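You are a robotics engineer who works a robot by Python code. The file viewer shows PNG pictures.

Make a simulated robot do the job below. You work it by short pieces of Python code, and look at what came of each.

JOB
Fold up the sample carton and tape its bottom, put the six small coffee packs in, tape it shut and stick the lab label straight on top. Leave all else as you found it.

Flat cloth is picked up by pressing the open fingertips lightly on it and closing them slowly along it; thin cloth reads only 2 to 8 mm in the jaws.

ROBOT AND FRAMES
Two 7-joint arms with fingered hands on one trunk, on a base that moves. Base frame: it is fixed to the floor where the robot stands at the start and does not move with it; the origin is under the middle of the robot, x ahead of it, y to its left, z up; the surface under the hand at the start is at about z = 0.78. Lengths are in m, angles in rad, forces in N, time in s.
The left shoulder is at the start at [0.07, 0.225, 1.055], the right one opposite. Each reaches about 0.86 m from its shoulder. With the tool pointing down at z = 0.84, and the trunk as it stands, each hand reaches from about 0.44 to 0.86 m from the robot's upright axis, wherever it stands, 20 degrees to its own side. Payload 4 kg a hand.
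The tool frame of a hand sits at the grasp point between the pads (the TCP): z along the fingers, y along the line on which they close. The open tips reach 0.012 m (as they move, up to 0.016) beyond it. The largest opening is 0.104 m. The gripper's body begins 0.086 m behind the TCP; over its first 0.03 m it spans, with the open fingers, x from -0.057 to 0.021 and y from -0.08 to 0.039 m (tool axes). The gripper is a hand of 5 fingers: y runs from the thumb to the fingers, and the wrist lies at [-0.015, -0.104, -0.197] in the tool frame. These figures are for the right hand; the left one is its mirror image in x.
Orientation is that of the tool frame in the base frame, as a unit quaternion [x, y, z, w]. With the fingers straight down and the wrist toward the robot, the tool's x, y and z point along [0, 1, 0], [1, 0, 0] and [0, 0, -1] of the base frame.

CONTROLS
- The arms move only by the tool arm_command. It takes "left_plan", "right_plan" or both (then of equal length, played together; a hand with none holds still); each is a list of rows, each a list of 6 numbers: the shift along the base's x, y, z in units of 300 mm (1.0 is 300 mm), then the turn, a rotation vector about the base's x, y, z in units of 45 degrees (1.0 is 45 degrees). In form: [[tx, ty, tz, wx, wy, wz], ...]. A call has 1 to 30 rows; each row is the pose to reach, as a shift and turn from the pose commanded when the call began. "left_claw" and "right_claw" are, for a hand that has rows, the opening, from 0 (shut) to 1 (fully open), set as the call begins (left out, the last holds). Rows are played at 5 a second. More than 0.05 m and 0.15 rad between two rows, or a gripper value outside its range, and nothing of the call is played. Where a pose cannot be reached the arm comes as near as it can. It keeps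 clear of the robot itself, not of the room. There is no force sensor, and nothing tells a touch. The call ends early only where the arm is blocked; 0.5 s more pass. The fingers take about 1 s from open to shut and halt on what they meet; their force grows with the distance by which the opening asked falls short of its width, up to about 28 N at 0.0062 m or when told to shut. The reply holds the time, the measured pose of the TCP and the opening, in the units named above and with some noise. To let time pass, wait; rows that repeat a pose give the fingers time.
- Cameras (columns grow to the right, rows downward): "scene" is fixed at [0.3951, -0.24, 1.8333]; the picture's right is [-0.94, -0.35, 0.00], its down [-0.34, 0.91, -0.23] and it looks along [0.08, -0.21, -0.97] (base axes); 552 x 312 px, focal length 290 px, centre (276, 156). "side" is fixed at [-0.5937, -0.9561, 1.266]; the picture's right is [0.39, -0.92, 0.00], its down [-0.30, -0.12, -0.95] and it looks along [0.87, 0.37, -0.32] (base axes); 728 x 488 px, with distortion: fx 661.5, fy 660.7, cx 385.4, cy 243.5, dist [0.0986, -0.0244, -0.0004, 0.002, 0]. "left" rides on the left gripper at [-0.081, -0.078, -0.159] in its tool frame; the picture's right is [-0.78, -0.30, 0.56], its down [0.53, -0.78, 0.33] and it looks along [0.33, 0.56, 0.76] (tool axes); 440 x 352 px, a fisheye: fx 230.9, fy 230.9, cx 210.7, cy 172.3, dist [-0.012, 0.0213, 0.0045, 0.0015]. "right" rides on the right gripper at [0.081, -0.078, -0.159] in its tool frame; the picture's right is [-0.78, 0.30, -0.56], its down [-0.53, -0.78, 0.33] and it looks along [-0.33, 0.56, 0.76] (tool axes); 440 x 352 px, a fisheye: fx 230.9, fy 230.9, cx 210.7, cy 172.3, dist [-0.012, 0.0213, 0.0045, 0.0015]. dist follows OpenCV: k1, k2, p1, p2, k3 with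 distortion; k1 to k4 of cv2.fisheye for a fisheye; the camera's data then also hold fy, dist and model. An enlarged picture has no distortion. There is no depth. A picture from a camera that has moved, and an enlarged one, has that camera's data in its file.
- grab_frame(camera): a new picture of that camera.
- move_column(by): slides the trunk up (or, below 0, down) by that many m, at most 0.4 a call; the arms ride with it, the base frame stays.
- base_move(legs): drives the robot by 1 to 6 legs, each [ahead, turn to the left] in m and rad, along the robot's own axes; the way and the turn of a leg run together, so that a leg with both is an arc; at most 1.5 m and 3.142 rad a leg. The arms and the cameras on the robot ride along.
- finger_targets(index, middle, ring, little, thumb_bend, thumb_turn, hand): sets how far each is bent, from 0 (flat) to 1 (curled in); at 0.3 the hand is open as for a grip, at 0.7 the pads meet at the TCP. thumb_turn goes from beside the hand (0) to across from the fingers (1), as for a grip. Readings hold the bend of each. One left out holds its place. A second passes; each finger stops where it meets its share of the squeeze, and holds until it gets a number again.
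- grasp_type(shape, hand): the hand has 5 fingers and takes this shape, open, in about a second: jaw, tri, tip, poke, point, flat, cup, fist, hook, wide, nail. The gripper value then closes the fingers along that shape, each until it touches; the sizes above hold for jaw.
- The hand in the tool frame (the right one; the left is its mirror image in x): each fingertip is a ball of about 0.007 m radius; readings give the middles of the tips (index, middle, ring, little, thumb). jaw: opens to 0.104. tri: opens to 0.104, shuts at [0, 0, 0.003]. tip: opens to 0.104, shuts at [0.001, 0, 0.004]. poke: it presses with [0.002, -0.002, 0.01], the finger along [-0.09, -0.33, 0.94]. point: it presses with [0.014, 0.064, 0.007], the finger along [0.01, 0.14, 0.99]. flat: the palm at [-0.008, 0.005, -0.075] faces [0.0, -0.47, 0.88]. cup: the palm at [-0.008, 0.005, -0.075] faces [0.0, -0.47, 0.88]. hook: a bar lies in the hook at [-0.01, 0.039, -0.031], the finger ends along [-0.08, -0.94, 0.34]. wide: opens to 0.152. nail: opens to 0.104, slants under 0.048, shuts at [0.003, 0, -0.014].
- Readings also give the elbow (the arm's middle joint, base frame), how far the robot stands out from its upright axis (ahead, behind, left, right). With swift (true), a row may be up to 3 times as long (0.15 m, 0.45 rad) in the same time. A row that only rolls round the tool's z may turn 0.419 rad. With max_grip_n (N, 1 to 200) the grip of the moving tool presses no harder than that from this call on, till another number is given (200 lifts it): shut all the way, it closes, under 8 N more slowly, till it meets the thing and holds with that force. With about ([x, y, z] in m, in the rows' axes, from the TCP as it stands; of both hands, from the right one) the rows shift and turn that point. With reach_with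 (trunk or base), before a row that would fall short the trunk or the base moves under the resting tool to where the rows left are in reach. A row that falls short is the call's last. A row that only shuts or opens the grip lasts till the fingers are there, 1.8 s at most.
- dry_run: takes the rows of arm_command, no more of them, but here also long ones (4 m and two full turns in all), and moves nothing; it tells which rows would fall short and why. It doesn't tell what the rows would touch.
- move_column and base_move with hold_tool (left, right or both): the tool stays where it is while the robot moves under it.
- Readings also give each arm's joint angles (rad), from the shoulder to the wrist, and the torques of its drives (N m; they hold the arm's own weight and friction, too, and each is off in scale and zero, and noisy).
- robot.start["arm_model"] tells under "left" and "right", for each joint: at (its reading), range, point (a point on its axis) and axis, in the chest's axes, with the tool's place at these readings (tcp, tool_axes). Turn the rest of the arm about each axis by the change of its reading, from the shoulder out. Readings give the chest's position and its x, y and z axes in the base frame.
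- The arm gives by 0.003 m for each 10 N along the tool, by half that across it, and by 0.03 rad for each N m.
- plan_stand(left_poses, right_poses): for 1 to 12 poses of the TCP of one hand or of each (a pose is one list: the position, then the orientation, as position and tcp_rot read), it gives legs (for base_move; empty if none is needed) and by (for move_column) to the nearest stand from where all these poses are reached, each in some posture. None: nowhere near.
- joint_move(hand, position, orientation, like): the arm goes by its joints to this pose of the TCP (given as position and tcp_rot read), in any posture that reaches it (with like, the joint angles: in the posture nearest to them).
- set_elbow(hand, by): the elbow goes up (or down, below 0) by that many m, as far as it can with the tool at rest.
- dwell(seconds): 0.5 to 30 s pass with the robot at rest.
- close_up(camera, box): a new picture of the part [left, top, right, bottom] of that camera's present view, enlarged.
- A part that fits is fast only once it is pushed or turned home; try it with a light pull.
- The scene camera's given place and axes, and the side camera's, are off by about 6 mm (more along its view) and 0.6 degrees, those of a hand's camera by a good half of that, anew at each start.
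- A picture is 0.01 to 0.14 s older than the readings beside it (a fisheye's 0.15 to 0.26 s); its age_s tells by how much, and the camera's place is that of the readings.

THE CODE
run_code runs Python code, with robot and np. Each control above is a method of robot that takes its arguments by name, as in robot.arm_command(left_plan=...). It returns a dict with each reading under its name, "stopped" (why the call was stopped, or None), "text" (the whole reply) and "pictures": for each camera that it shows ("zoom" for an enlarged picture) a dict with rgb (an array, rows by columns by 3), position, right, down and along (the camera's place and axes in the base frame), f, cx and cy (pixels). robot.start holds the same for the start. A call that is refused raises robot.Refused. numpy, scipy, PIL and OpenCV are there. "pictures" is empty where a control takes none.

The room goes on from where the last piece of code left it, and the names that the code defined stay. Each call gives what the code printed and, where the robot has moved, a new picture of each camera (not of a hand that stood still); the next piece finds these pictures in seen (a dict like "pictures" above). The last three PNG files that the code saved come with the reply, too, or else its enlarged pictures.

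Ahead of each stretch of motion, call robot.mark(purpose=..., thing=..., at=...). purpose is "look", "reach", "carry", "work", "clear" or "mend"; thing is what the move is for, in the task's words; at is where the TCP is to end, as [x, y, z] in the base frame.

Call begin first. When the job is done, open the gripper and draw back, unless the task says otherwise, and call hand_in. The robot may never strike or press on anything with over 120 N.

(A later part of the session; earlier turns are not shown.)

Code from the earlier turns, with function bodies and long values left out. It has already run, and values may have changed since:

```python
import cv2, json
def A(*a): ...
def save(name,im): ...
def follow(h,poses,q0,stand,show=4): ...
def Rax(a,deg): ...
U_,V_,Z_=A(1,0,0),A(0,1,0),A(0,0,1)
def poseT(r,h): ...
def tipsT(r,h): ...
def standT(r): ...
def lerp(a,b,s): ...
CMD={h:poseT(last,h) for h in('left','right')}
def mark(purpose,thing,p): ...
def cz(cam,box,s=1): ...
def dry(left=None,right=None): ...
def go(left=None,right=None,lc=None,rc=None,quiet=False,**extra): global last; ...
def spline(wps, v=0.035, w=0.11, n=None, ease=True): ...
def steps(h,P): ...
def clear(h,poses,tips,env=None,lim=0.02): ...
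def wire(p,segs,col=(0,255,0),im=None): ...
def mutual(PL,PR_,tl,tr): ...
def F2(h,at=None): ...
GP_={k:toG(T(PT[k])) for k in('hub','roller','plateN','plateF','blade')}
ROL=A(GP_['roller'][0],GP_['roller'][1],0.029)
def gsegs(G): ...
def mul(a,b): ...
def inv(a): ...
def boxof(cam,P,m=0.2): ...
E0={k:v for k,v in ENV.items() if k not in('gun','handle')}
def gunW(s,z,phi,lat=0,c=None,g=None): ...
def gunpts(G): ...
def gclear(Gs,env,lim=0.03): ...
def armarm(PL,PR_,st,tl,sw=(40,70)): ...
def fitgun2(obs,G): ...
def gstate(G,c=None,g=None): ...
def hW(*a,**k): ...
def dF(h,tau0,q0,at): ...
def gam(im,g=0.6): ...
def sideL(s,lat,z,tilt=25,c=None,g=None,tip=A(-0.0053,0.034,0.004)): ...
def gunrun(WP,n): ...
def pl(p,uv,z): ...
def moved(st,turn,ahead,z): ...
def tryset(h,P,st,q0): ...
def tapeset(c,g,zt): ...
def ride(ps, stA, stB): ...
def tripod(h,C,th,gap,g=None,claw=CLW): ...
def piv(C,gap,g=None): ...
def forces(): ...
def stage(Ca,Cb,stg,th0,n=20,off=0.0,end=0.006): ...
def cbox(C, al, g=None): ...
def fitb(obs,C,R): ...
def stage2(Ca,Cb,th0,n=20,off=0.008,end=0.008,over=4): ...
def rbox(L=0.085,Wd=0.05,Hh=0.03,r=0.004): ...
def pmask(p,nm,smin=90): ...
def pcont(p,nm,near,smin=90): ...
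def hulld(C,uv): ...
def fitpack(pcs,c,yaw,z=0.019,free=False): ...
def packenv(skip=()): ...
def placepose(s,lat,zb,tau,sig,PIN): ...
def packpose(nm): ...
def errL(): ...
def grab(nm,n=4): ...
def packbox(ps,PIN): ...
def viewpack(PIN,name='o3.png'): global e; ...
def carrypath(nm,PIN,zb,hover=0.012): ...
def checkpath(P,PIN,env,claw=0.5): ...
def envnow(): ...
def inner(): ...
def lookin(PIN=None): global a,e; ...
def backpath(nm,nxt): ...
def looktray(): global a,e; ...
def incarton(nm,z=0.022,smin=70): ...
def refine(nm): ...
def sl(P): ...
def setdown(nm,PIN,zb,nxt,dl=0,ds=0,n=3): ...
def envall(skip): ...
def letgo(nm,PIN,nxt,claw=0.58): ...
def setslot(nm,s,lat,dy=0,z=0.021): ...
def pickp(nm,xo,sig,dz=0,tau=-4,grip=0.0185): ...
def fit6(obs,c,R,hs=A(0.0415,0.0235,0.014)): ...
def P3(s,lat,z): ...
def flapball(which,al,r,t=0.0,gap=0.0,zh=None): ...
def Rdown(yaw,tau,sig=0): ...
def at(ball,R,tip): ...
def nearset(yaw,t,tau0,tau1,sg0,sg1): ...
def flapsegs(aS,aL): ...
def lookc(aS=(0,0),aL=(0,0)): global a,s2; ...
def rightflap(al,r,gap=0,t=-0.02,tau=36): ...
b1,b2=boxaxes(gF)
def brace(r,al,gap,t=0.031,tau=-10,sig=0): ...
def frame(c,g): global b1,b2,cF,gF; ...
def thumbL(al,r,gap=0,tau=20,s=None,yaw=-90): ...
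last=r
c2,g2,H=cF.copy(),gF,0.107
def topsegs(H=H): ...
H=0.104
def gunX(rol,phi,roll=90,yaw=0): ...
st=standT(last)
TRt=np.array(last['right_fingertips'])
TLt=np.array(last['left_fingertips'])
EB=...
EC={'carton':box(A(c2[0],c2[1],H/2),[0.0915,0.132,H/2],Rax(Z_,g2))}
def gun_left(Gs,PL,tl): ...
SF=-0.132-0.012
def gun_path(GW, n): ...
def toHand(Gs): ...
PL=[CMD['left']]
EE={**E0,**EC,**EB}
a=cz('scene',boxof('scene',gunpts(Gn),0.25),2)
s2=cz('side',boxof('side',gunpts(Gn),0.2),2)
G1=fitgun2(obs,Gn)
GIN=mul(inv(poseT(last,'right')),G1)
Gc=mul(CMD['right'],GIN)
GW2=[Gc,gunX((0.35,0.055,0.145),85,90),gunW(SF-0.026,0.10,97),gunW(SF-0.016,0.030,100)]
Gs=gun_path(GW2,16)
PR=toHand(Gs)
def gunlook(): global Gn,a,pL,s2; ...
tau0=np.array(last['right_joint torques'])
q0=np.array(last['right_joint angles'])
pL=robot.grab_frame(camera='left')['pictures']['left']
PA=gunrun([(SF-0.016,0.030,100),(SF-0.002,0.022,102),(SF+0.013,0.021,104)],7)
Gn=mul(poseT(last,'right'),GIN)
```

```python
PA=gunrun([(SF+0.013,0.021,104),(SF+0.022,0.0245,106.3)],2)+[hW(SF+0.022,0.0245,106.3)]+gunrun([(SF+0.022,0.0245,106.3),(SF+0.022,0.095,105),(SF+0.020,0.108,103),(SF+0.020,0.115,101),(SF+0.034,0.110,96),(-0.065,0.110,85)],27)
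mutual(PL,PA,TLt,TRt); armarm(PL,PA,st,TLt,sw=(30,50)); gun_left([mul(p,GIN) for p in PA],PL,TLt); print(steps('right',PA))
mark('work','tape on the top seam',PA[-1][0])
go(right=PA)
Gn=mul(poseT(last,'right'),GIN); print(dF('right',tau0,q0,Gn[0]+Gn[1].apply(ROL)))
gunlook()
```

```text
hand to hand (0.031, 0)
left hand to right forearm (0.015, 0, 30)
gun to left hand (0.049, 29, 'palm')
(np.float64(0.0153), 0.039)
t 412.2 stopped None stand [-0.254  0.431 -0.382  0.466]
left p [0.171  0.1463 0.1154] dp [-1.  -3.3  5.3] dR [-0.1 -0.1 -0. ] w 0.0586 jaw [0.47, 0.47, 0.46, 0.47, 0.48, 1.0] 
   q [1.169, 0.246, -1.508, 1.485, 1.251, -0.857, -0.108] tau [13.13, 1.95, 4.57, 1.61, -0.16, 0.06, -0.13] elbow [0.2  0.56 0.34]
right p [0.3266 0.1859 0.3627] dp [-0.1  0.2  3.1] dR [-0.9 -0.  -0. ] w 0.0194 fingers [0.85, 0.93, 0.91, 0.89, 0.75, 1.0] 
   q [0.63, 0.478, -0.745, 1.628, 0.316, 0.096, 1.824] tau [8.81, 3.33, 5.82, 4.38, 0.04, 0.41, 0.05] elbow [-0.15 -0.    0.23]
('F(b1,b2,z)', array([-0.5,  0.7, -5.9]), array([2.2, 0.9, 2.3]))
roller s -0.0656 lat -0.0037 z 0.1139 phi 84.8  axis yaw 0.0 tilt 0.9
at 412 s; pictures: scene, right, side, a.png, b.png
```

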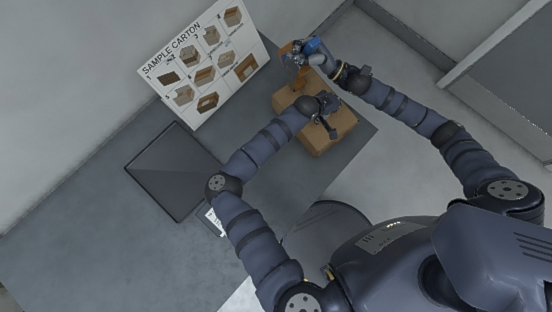

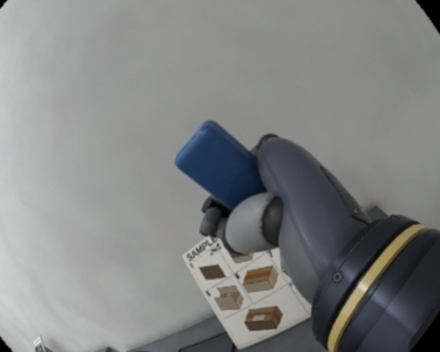

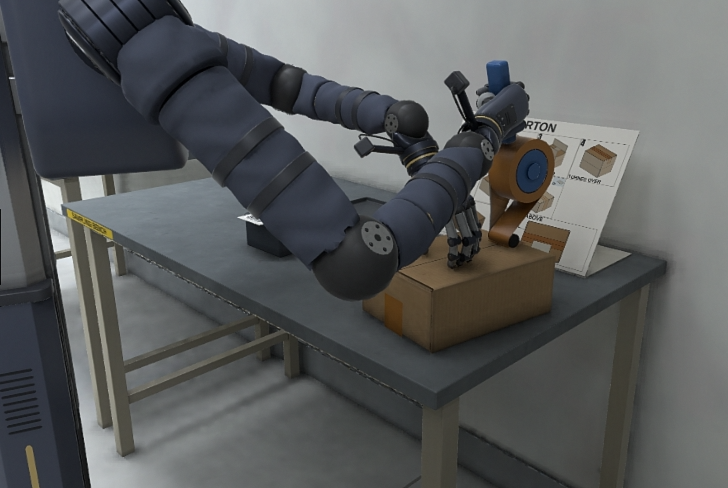

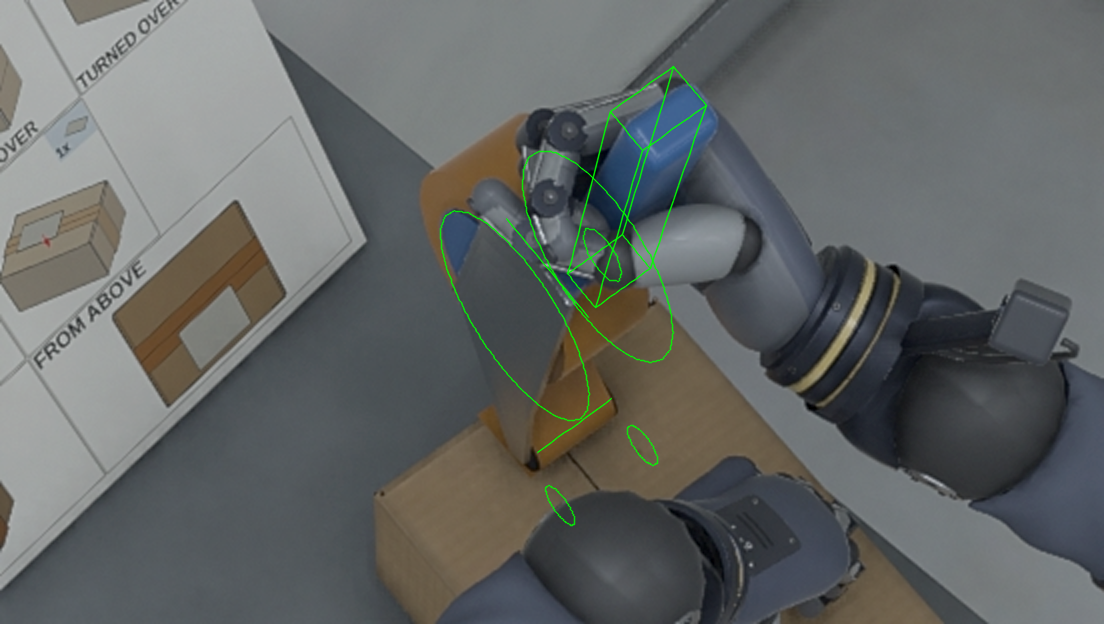

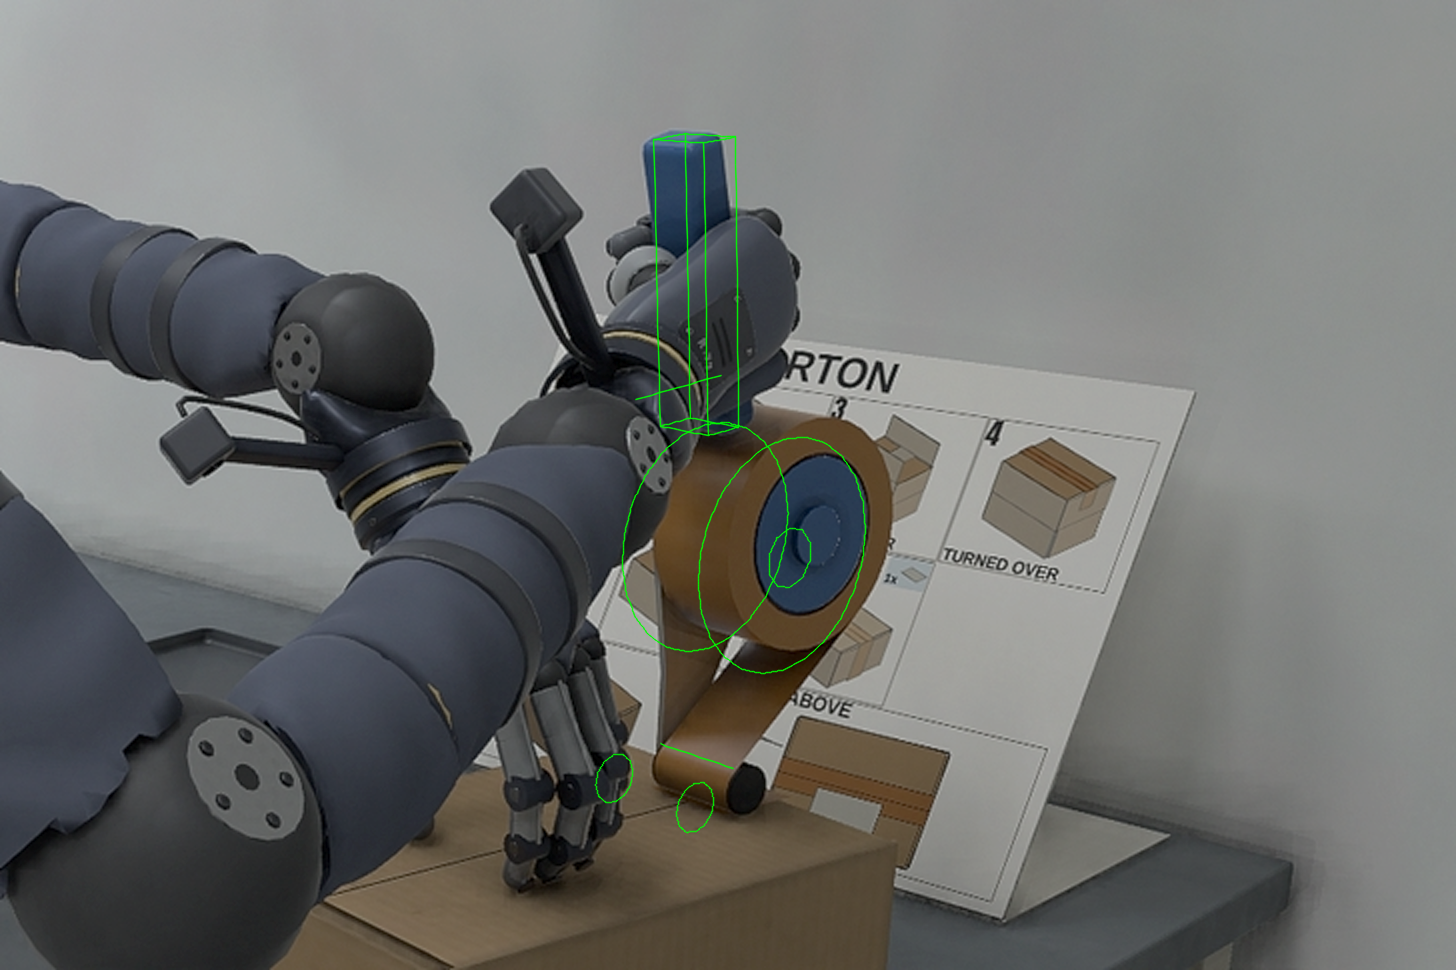

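```python
obs=[(s2,(820,535),GP_['hub']),(s2,(746,789),GP_['roller']),(s2,(683,139),A(-0.188,-0.027,0.028)),(a,(573,304),GP_['plateN']),(a,(671,120),A(-0.188,-0.027,0.028)),(a,(524,452),A(0.1053,-0.0597,0.002))]
G1=fitgun2(obs,Gn); gstate(G1)
save('a.png',wire(a,gsegs(G1)+topsegs(H),im=gam(a['rgb'],0.8))); save('b.png',wire(s2,gsegs(G1)+topsegs(H),im=gam(s2['rgb'],0.8)))
```

```text
shift mm [ 1.3 -0.4  2. ] rot deg [-1.5 -7.6 -1.6] res mm [-0.3  0.5  0.4  0.4 -0.3 -0.7  1.1 -1.4 -0.4  0.4 -0.5  0.4]
roller s -0.0982 lat -0.0050 z 0.1165 phi 77.1  axis yaw 1.8 tilt 1.0
at 412 s; pictures: a.png, b.png
```

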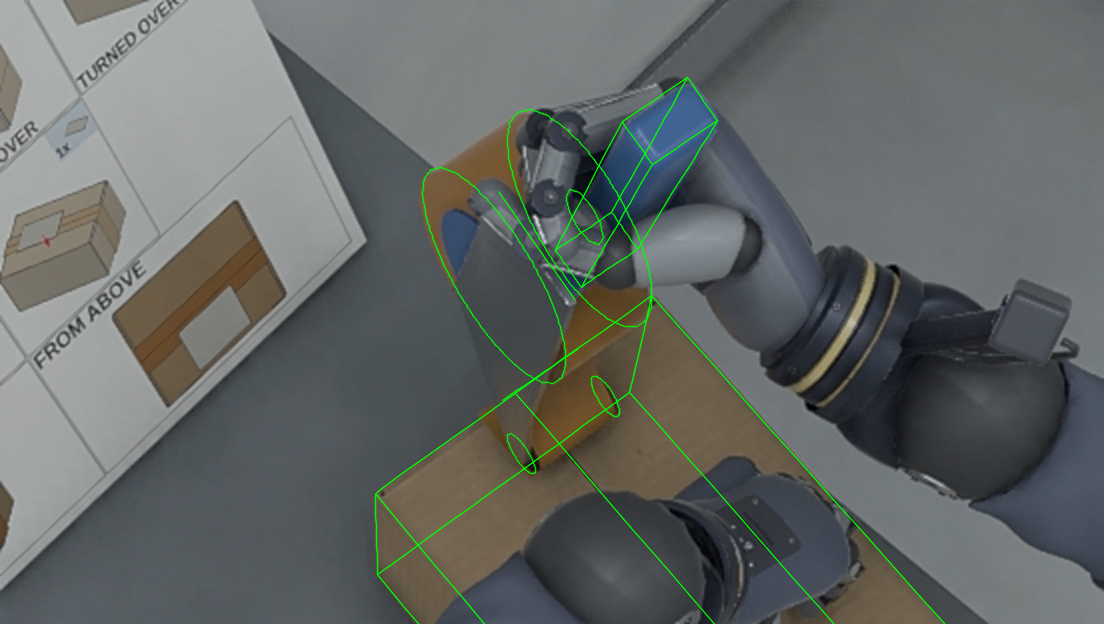

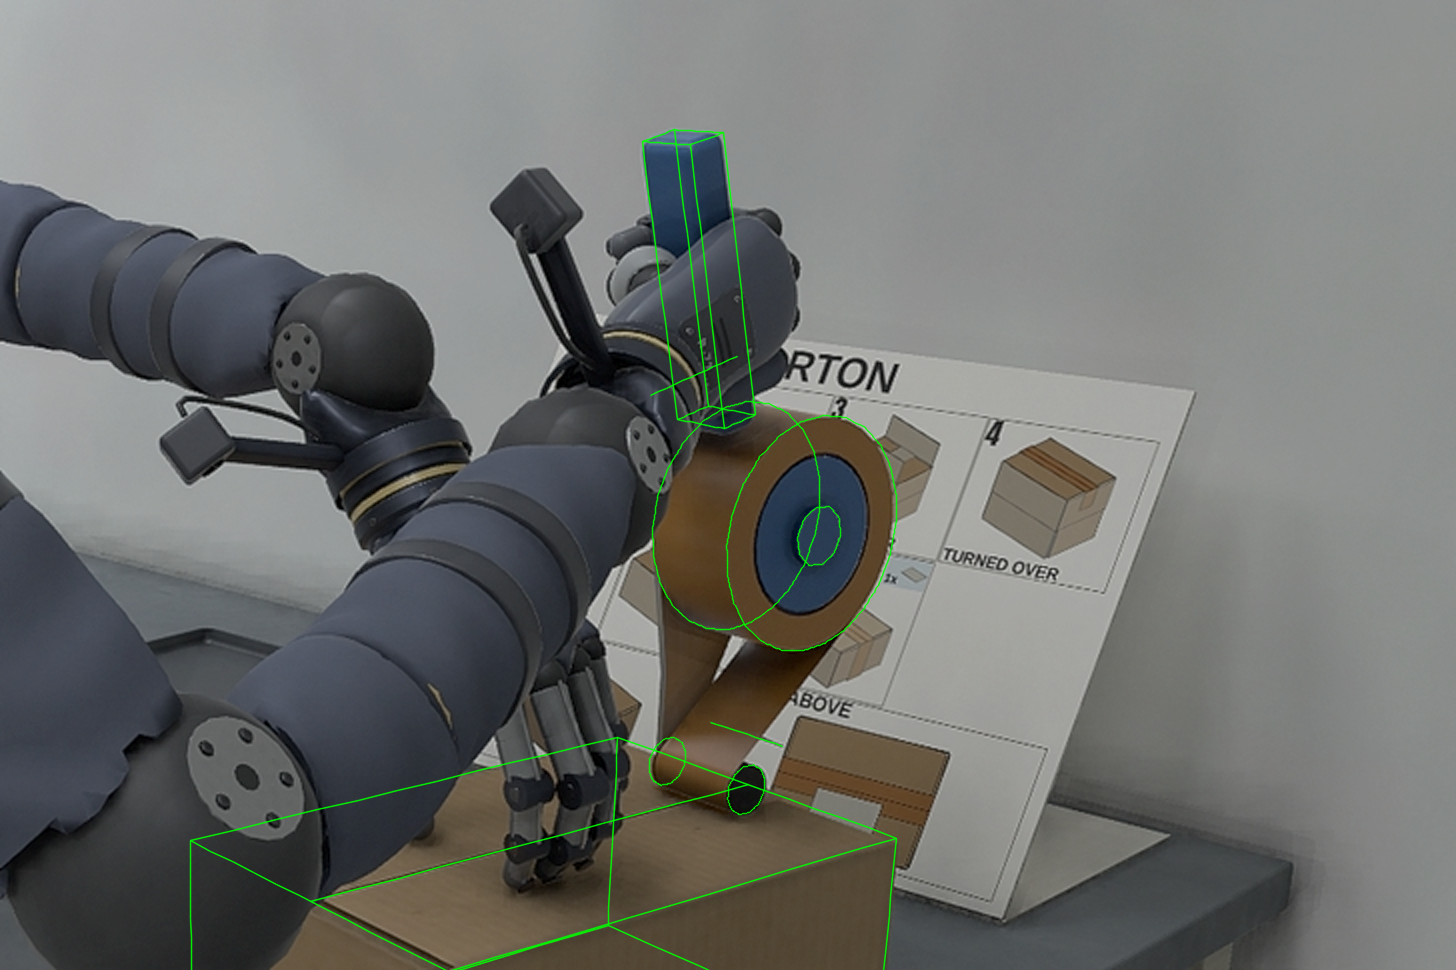

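```python
GIN=mul(inv(poseT(last,'right')),G1); gstate(mul(CMD['right'],GIN))
TLt=np.array(last['left_fingertips']); TRt=np.array(last['right_fingertips'])
def sideL2(s,lat,z,tilt=25,pitch=6):
    R=sideL(s,lat,z,tilt)[1]; R1=Rax(b2,pitch)*R
    return (A(c2[0],c2[1],0)+b1*s+b2*lat+Z_*z-R1.apply(TLt[0]),R1)
LS=sideL2(0.04,0.062,H+0.007-0.007); print((LS[0]+LS[1].apply(TLt)).round(4),[sl(p) for p in LS[0]+LS[1].apply(TLt)])
L0=CMD['left']; Lw=[L0,(L0[0]+A(0,0,0.026),L0[1]),(lerp(L0,LS,0.65)[0]+A(0,0,0.036),lerp(L0,LS,0.6)[1]),(LS[0]+A(0,0,0.018),LS[1]),LS]
PL=spline(Lw,n=13); print(steps('left',PL))
for p in PL: 
    t=p[0]+p[1].apply(TLt); print(np.round(t[:,2],3),[sl(x)[1] for x in t[[0,4]]])
Gc=mul(poseT(last,'right'),GIN); gun_left([Gc]*13,PL,TLt); mutual(PL,[CMD['right']],TLt,TRt); armarm(PL,[CMD['right']],st,TLt,sw=(30,50)); clear('left',PL,TLt,{**E0,**EC},0.015)
dry(left=PL)
```

```text
roller s -0.0976 lat -0.0013 z 0.1124 phi 77.3  axis yaw 1.7 tilt 0.1
[[0.19   0.213  0.104 ]
 [0.2069 0.2112 0.1029]
 [0.2242 0.2083 0.1048]
 [0.24   0.2095 0.1153]
 [0.2044 0.2795 0.0746]] [(-0.04, 0.062), (-0.023, 0.063), (-0.0054, 0.0628), (0.01, 0.0666), (-0.0364, 0.13)]
(np.float64(0.0178), 0.055)
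[0.118 0.119 0.122 0.135 0.121] [-0.0412, 0.0327]
[0.13  0.131 0.134 0.147 0.132] [-0.0412, 0.0327]
[0.132 0.133 0.136 0.149 0.133] [-0.0398, 0.0342]
[0.134 0.135 0.138 0.15  0.131] [-0.0317, 0.0422]
[0.136 0.136 0.139 0.151 0.129] [-0.0174, 0.0562]
[0.137 0.137 0.14  0.152 0.127] [0.0003, 0.0735]
[0.139 0.139 0.141 0.153 0.124] [0.0174, 0.0899]
[0.14  0.139 0.142 0.153 0.121] [0.0309, 0.1025]
[0.136 0.136 0.138 0.149 0.114] [0.0449, 0.1155]
[0.131 0.13  0.132 0.143 0.105] [0.0561, 0.1256]
[0.124 0.123 0.125 0.135 0.095] [0.0616, 0.1299]
[0.115 0.114 0.116 0.126 0.085] [0.062, 0.13]
[0.104 0.103 0.105 0.115 0.075] [0.062, 0.13]
gun to left hand (0.061, 4, 'palm')
hand to hand (0.017, 1)
left hand to right forearm (0.023, 1, 30)
left clearance {('carton', 'f0'): (-0.007, 12), ('carton', 'f1'): (-0.0081, 12), ('carton', 'f2'): (-0.0062, 12), ('carton', 'thumb'): (0.0096, 0), ('carton', 'f3'): (0.0043, 12)}
every row is in reach
left fingertips at the last pose, as now bent (base frame): [[0.411, -0.593, 0.885], [0.426, -0.601, 0.883], [0.44, -0.611, 0.885], [0.456, -0.615, 0.896], [0.449, -0.537, 0.855]]
at 412 s; pictures: scene, side
```

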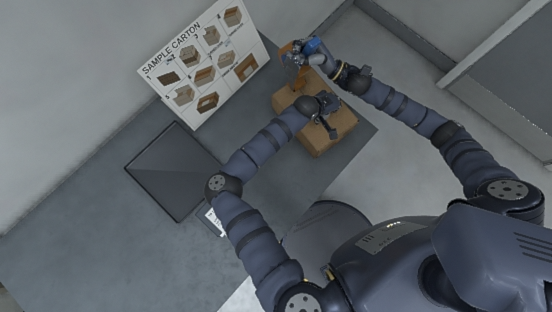

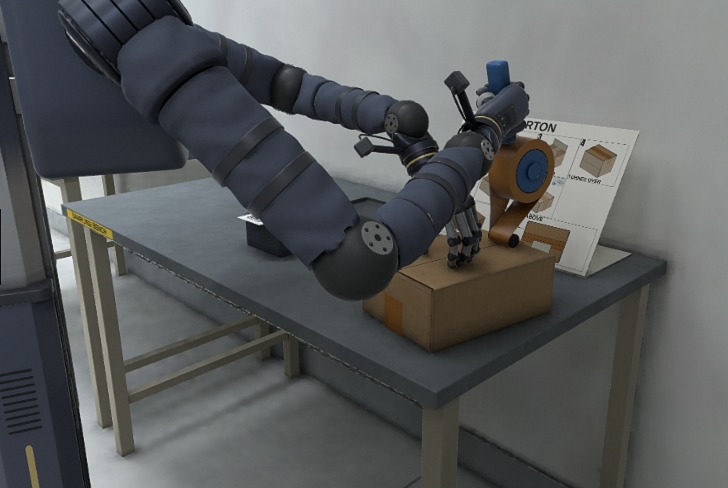

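```python
Lw=[L0,(L0[0]+A(0,0,0.016)+b2*0.004,L0[1]),(lerp(L0,LS,0.65)[0]+A(0,0,0.034),lerp(L0,LS,0.6)[1]),(LS[0]+A(0,0,0.018),LS[1]),LS]
PL=spline(Lw,n=13); mutual(PL,[CMD['right']],TLt,TRt); print(min((p[0]+p[1].apply(TLt))[:,2].min() for p in PL[1:8]))
mark('work','carton held for taping',LS[0])
go(left=PL,max_grip_n=200); print(F2('left')); print(tipsT(last,'left'))
gunlook()
pL=robot.grab_frame(camera='left')['pictures']['left']; save('c.png',cv2.resize(gam(pL['rgb'],0.8),None,fx=2,fy=2))
```

```text
hand to hand (0.028, 1)
0.11832937235817659
t 415.3 stopped None stand [-0.254  0.433 -0.382  0.466]
left p [0.1994 0.2486 0.0975] dp [-1.4  0.6  5.5] dR [-0.9 -0.3 -0.2] w 0.0635 jaw [0.46, 0.46, 0.46, 0.47, 0.46, 1.0] 
   q [0.794, 0.642, -1.213, 1.602, 1.861, -0.6, -0.942] tau [9.55, 5.26, 3.51, 2.24, -0.3, 0.18, -0.06] elbow [0.15 0.71 0.28]
right p [0.3263 0.1871 0.3638] dp [-0.3  1.4  4.2] dR [-1.   0.  -0.1] w 0.0198 fingers [0.85, 0.93, 0.91, 0.89, 0.75, 1.0] 
   q [0.632, 0.48, -0.745, 1.63, 0.318, 0.091, 1.826] tau [9.4, 3.56, 5.3, 4.77, 0.05, 0.28, 0.12] elbow [-0.15 -0.    0.24]
(array([ 0.6, -0.8, -7.3]), array([0.9, 2.7, 2.1]))
[[0.1892 0.2136 0.1105]
 [0.2048 0.2112 0.111 ]
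 [0.2226 0.209  0.111 ]
 [0.2384 0.2104 0.1216]
 [0.2029 0.2818 0.0781]]
roller s -0.0974 lat -0.0041 z 0.1176 phi 77.2  axis yaw 1.8 tilt 1.1
at 415 s; pictures: scene, left, side, a.png, b.png, c.png
```

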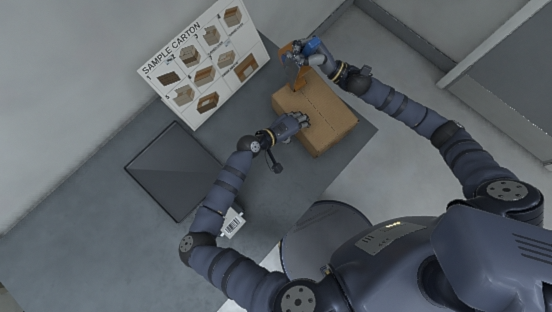

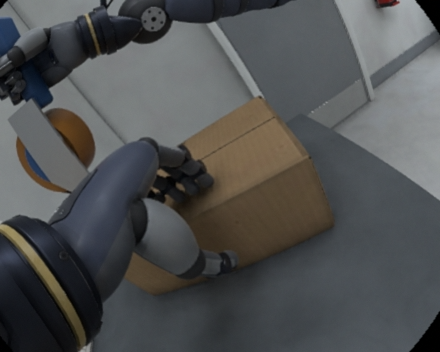

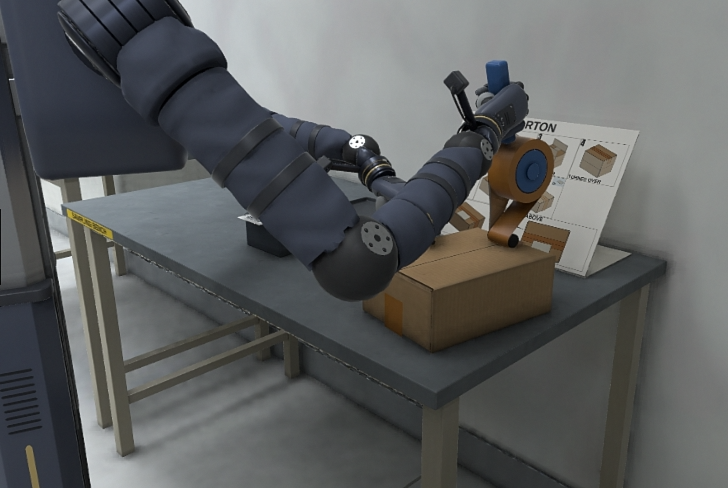

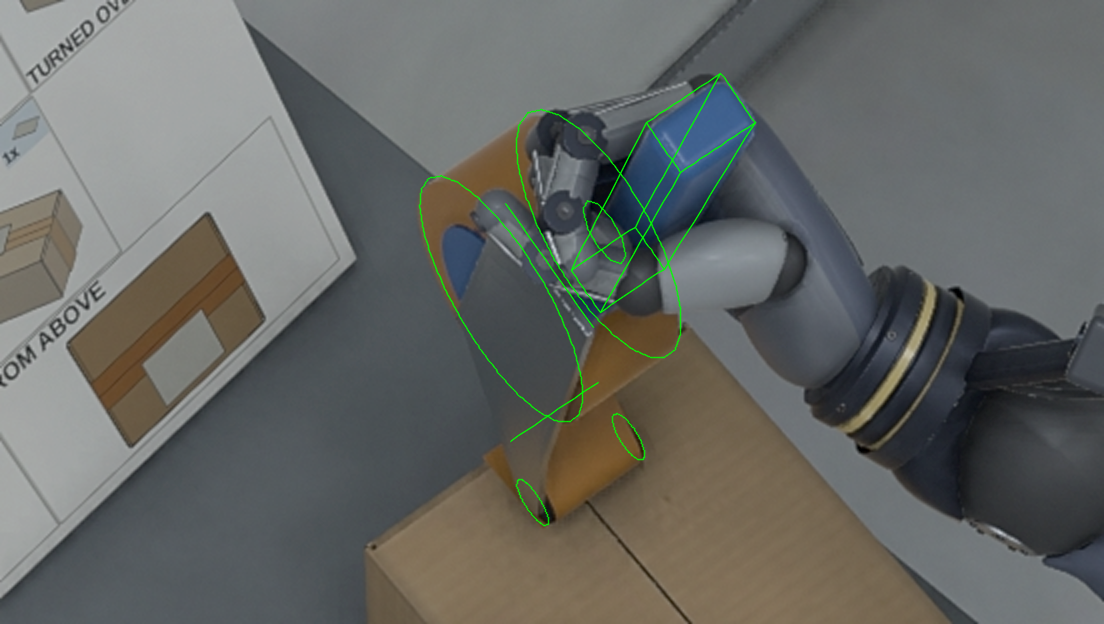

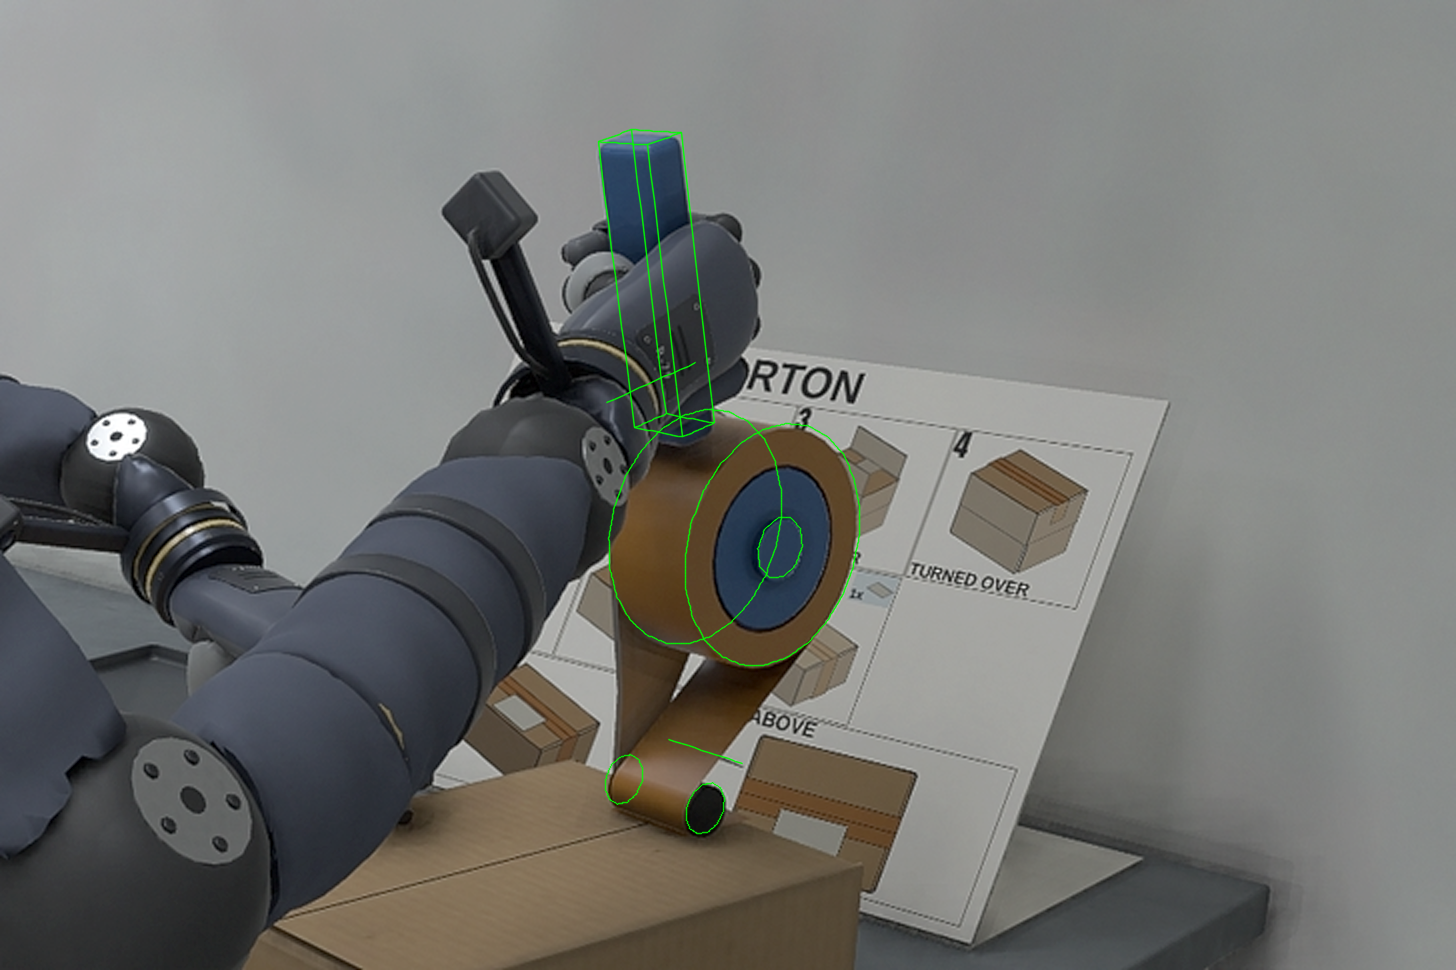

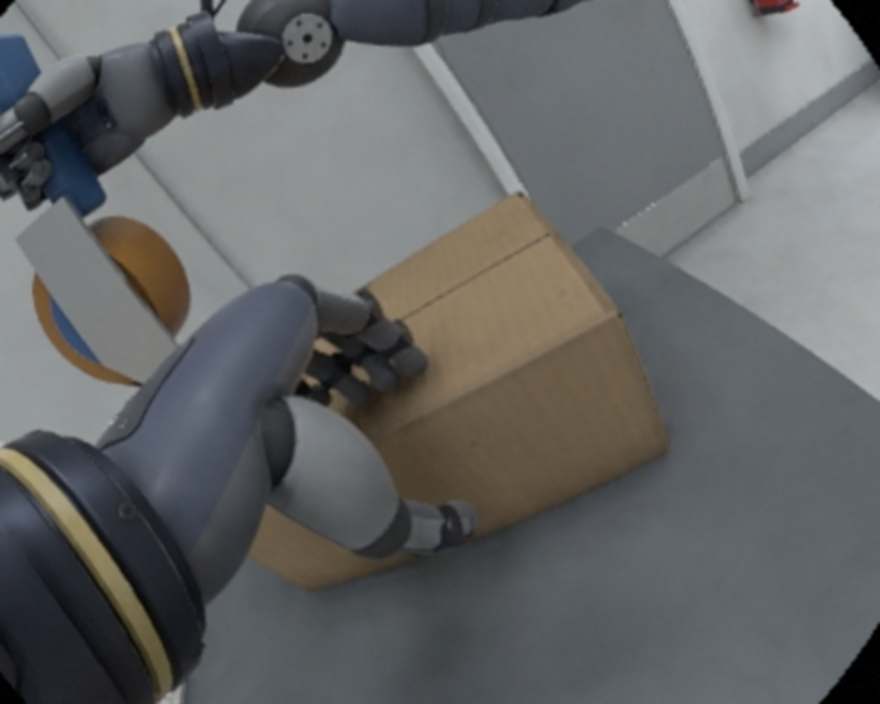

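```python
TLt=np.array(last['left_fingertips']); PL=[poseT(last,'left')]
WB=[(-0.0976,0.112,77.3,-0.001),(-0.07,0.111,72,0.001),(0.0,0.110,55,0.002),(0.07,0.109,33,0.002),(0.116,0.108,20,0.002)]
PB=gunrun(WB,28); print(steps('right',PB)); GB=[mul(p,GIN) for p in PB]
gun_left(GB,PL,TLt); mutual(PL,PB,TLt,TRt); gclear(GB,{**E0,**EB}); clear('right',PB,TRt,{**E0,**EB,**EC},0.04)
q,w_,out=follow('right',PB,last['right_joint angles'],standT(last),show=9)
mark('work','tape on the top seam',PB[-1][0])
go(right=PB)
gunlook(); print(dF('right',tau0,q0,Gn[0]+Gn[1].apply(ROL)))
a2=cz('scene',[262,58,372,168],2); save('c.png',wire(a2,topsegs(H)[4:8],im=gam(a2['rgb'],0.7)))
```

```text
(np.float64(0.0216), 0.051)
gun to left hand (0.028, 18, 'f0')
hand to hand (0.131, 10)
gun clearance {}
right clearance {}
right 0 err 0.0000 [ 0.63  0.51 -0.77  1.63  0.35  0.15  1.82] mrg 0.89 elbow [-0.16 -0.01  0.24] wrist [0.14 0.07 0.28]
right 9 err 0.0000 [ 0.26  0.6  -0.64  1.91  0.39  0.4   1.51] mrg 0.61 elbow [-0.26  0.    0.2 ] wrist [0.04 0.09 0.23]
right 18 err 0.0000 [-0.11  0.71 -0.65  1.96  0.23  1.06  1.23] mrg 0.56 elbow [-0.36  0.01  0.21] wrist [-0.07  0.11  0.14]
right 27 err 0.0000 [-0.23  0.72 -0.73  1.8   0.04  1.54  1.  ] mrg 0.46 elbow [-0.39  0.02  0.21] wrist [-0.13  0.12  0.07]
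t 421.3 stopped None stand [-0.254  0.432 -0.382  0.466]
left p [0.2003 0.2476 0.101 ] dp [-0.4 -0.3  9. ] dR [-1.5 -0.3 -0.1] w 0.0627 jaw [0.46, 0.46, 0.46, 0.47, 0.46, 1.0] 
   q [0.789, 0.644, -1.208, 1.606, 1.864, -0.597, -0.949] tau [9.33, 4.89, 2.78, 1.27, -0.5, -0.06, -0.02] elbow [0.15 0.71 0.28]
right p [-0.092   0.2592  0.2426] dp [-1.1  3.2  1. ] dR [-0.4 -0.9 -0.4] w 0.0197 fingers [0.85, 0.93, 0.91, 0.89, 0.75, 1.0] 
   q [-0.358, 0.571, -0.504, 1.812, -0.117, 1.552, 1.175] tau [0.38, 5.97, 2.0, 5.43, 0.59, -0.11, 0.38] elbow [-0.41  0.07  0.19]
roller s 0.1158 lat 0.0028 z 0.1128 phi 19.0  axis yaw 0.4 tilt 0.3
('F(b1,b2,z)', array([-2.5,  1.5, -2.2]), array([3.4, 0.7, 0.7]))
at 421 s; pictures: scene, right, side, a.png, b.png, c.png
```

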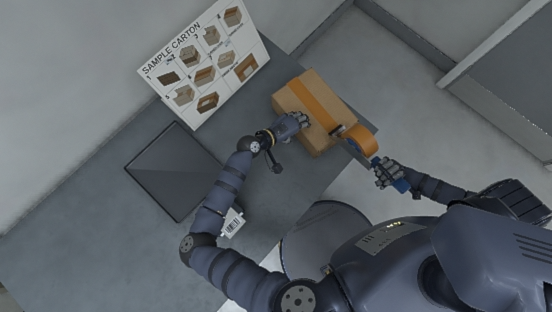

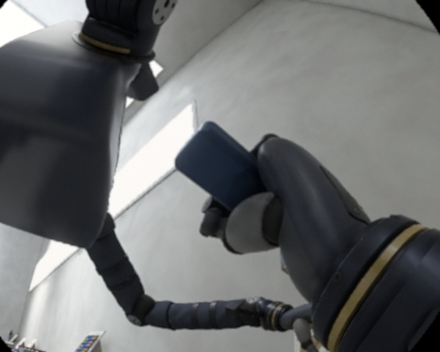

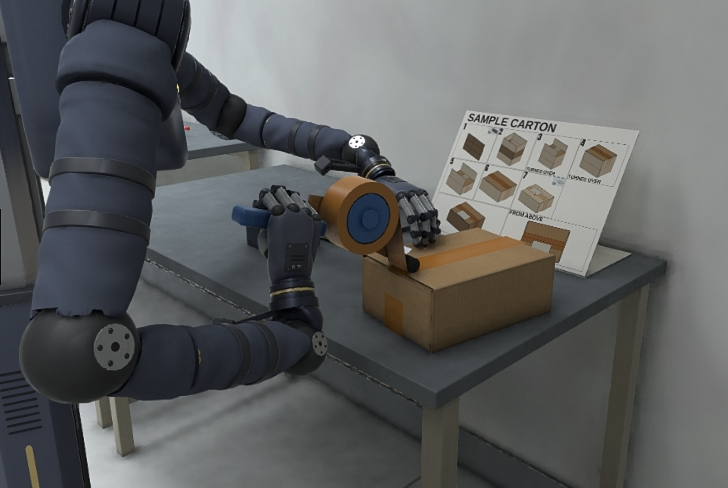

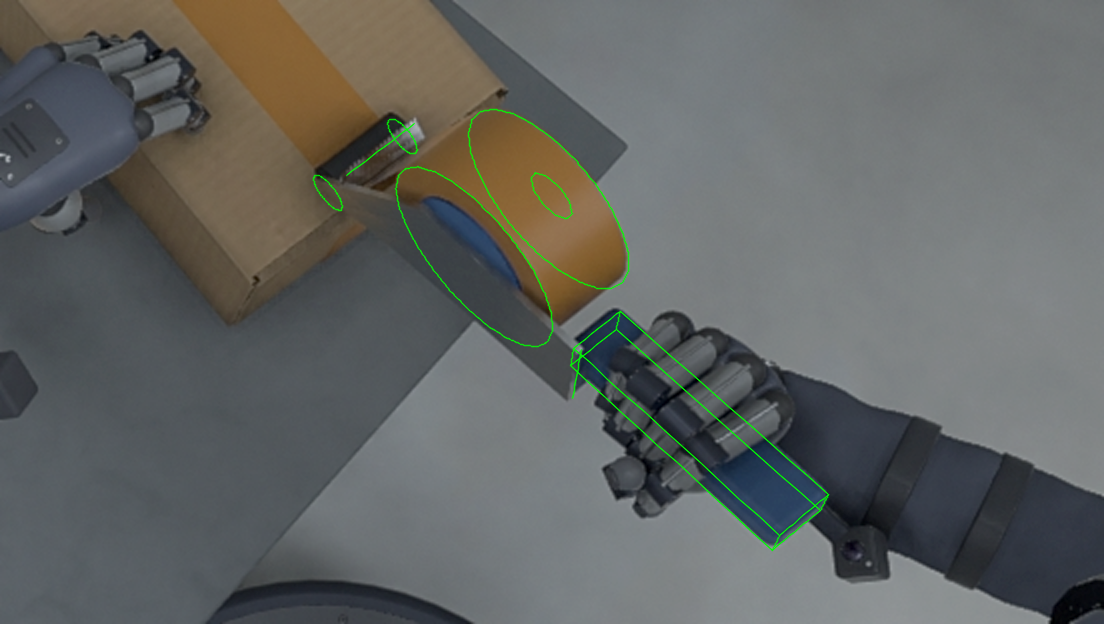

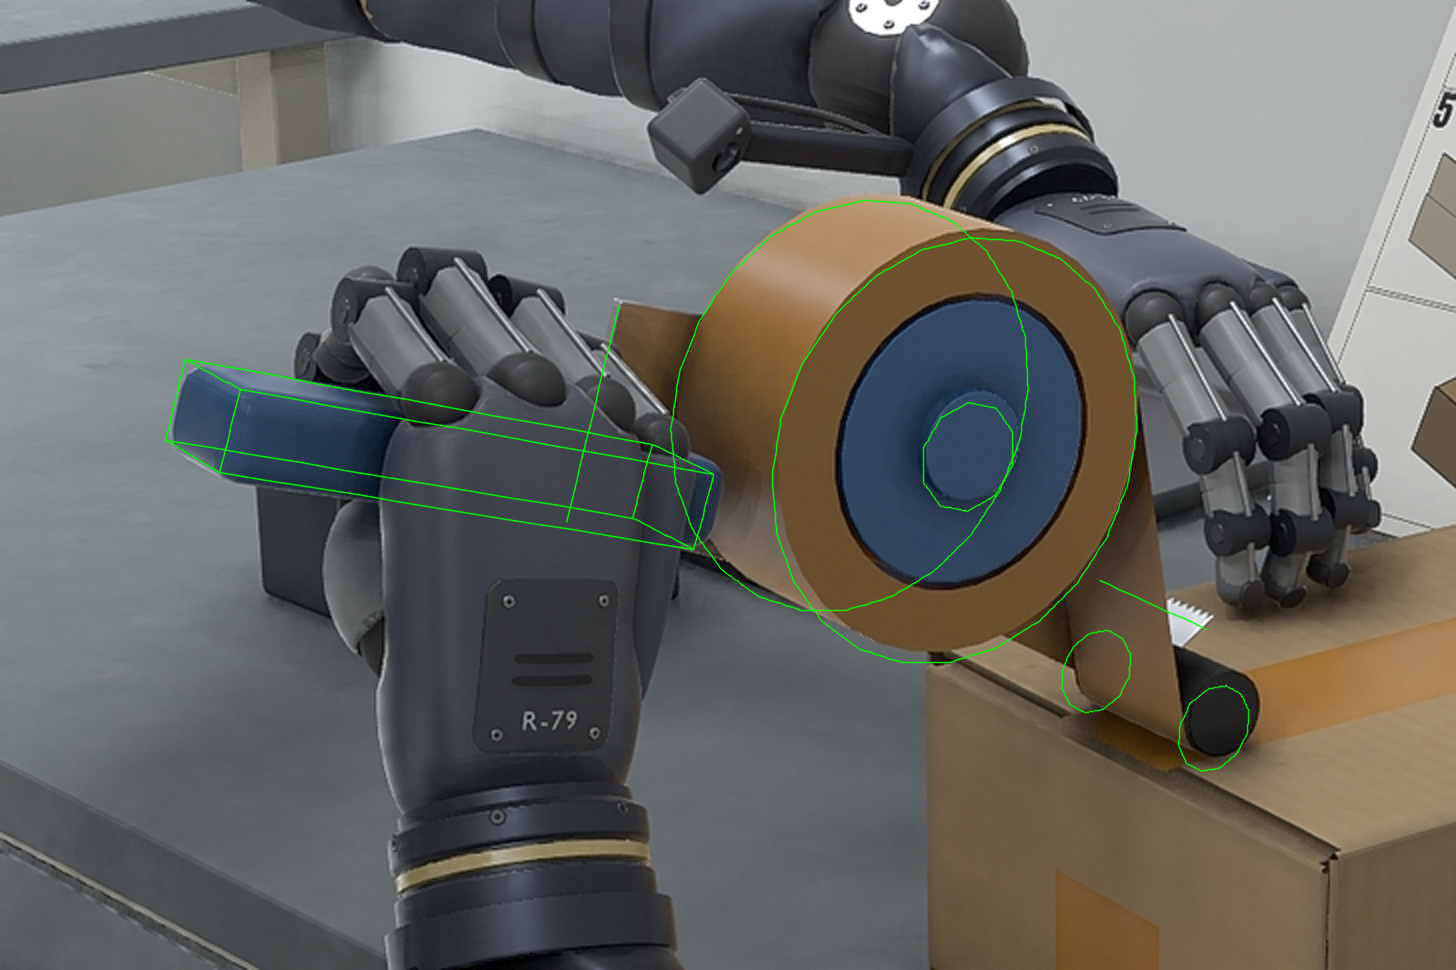

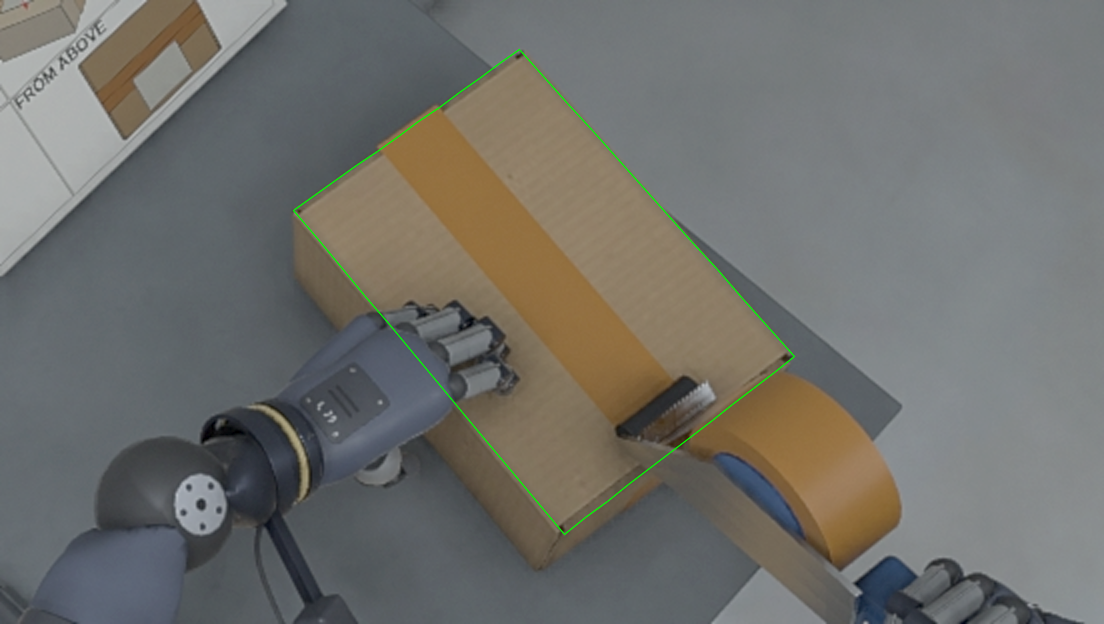

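```python
obs=[(s2,(972,446),GP_['hub']),(s2,(1219,719),GP_['roller']),(s2,(203,419),A(-0.188,-0.027,0.028)),(s2,(617,299),GP_['plateF']),(a,(571,400),GP_['plateN']),(a,(800,522),A(-0.188,-0.027,0.028)),(a,(323,182),A(0.1053,-0.0597,0.002))]
G1=fitgun2(obs,Gn); gstate(G1)
save('a.png',wire(a,gsegs(G1)+topsegs(H),im=gam(a['rgb'],0.8))); save('b.png',wire(s2,gsegs(G1)+topsegs(H),im=gam(s2['rgb'],0.8)))
```

```text
shift mm [0.6 0.1 0.1] rot deg [ 0.6 -1.2 -0. ] res mm [-0.5  0.5 -0.  -1.8  0.1  0.1  0.7  0.  -0.1 -1.3 -0.4  0.2  1.3  3. ]
roller s 0.1133 lat 0.0044 z 0.1168 phi 18.0  axis yaw 0.4 tilt -0.5
at 421 s; pictures: a.png, b.png
```

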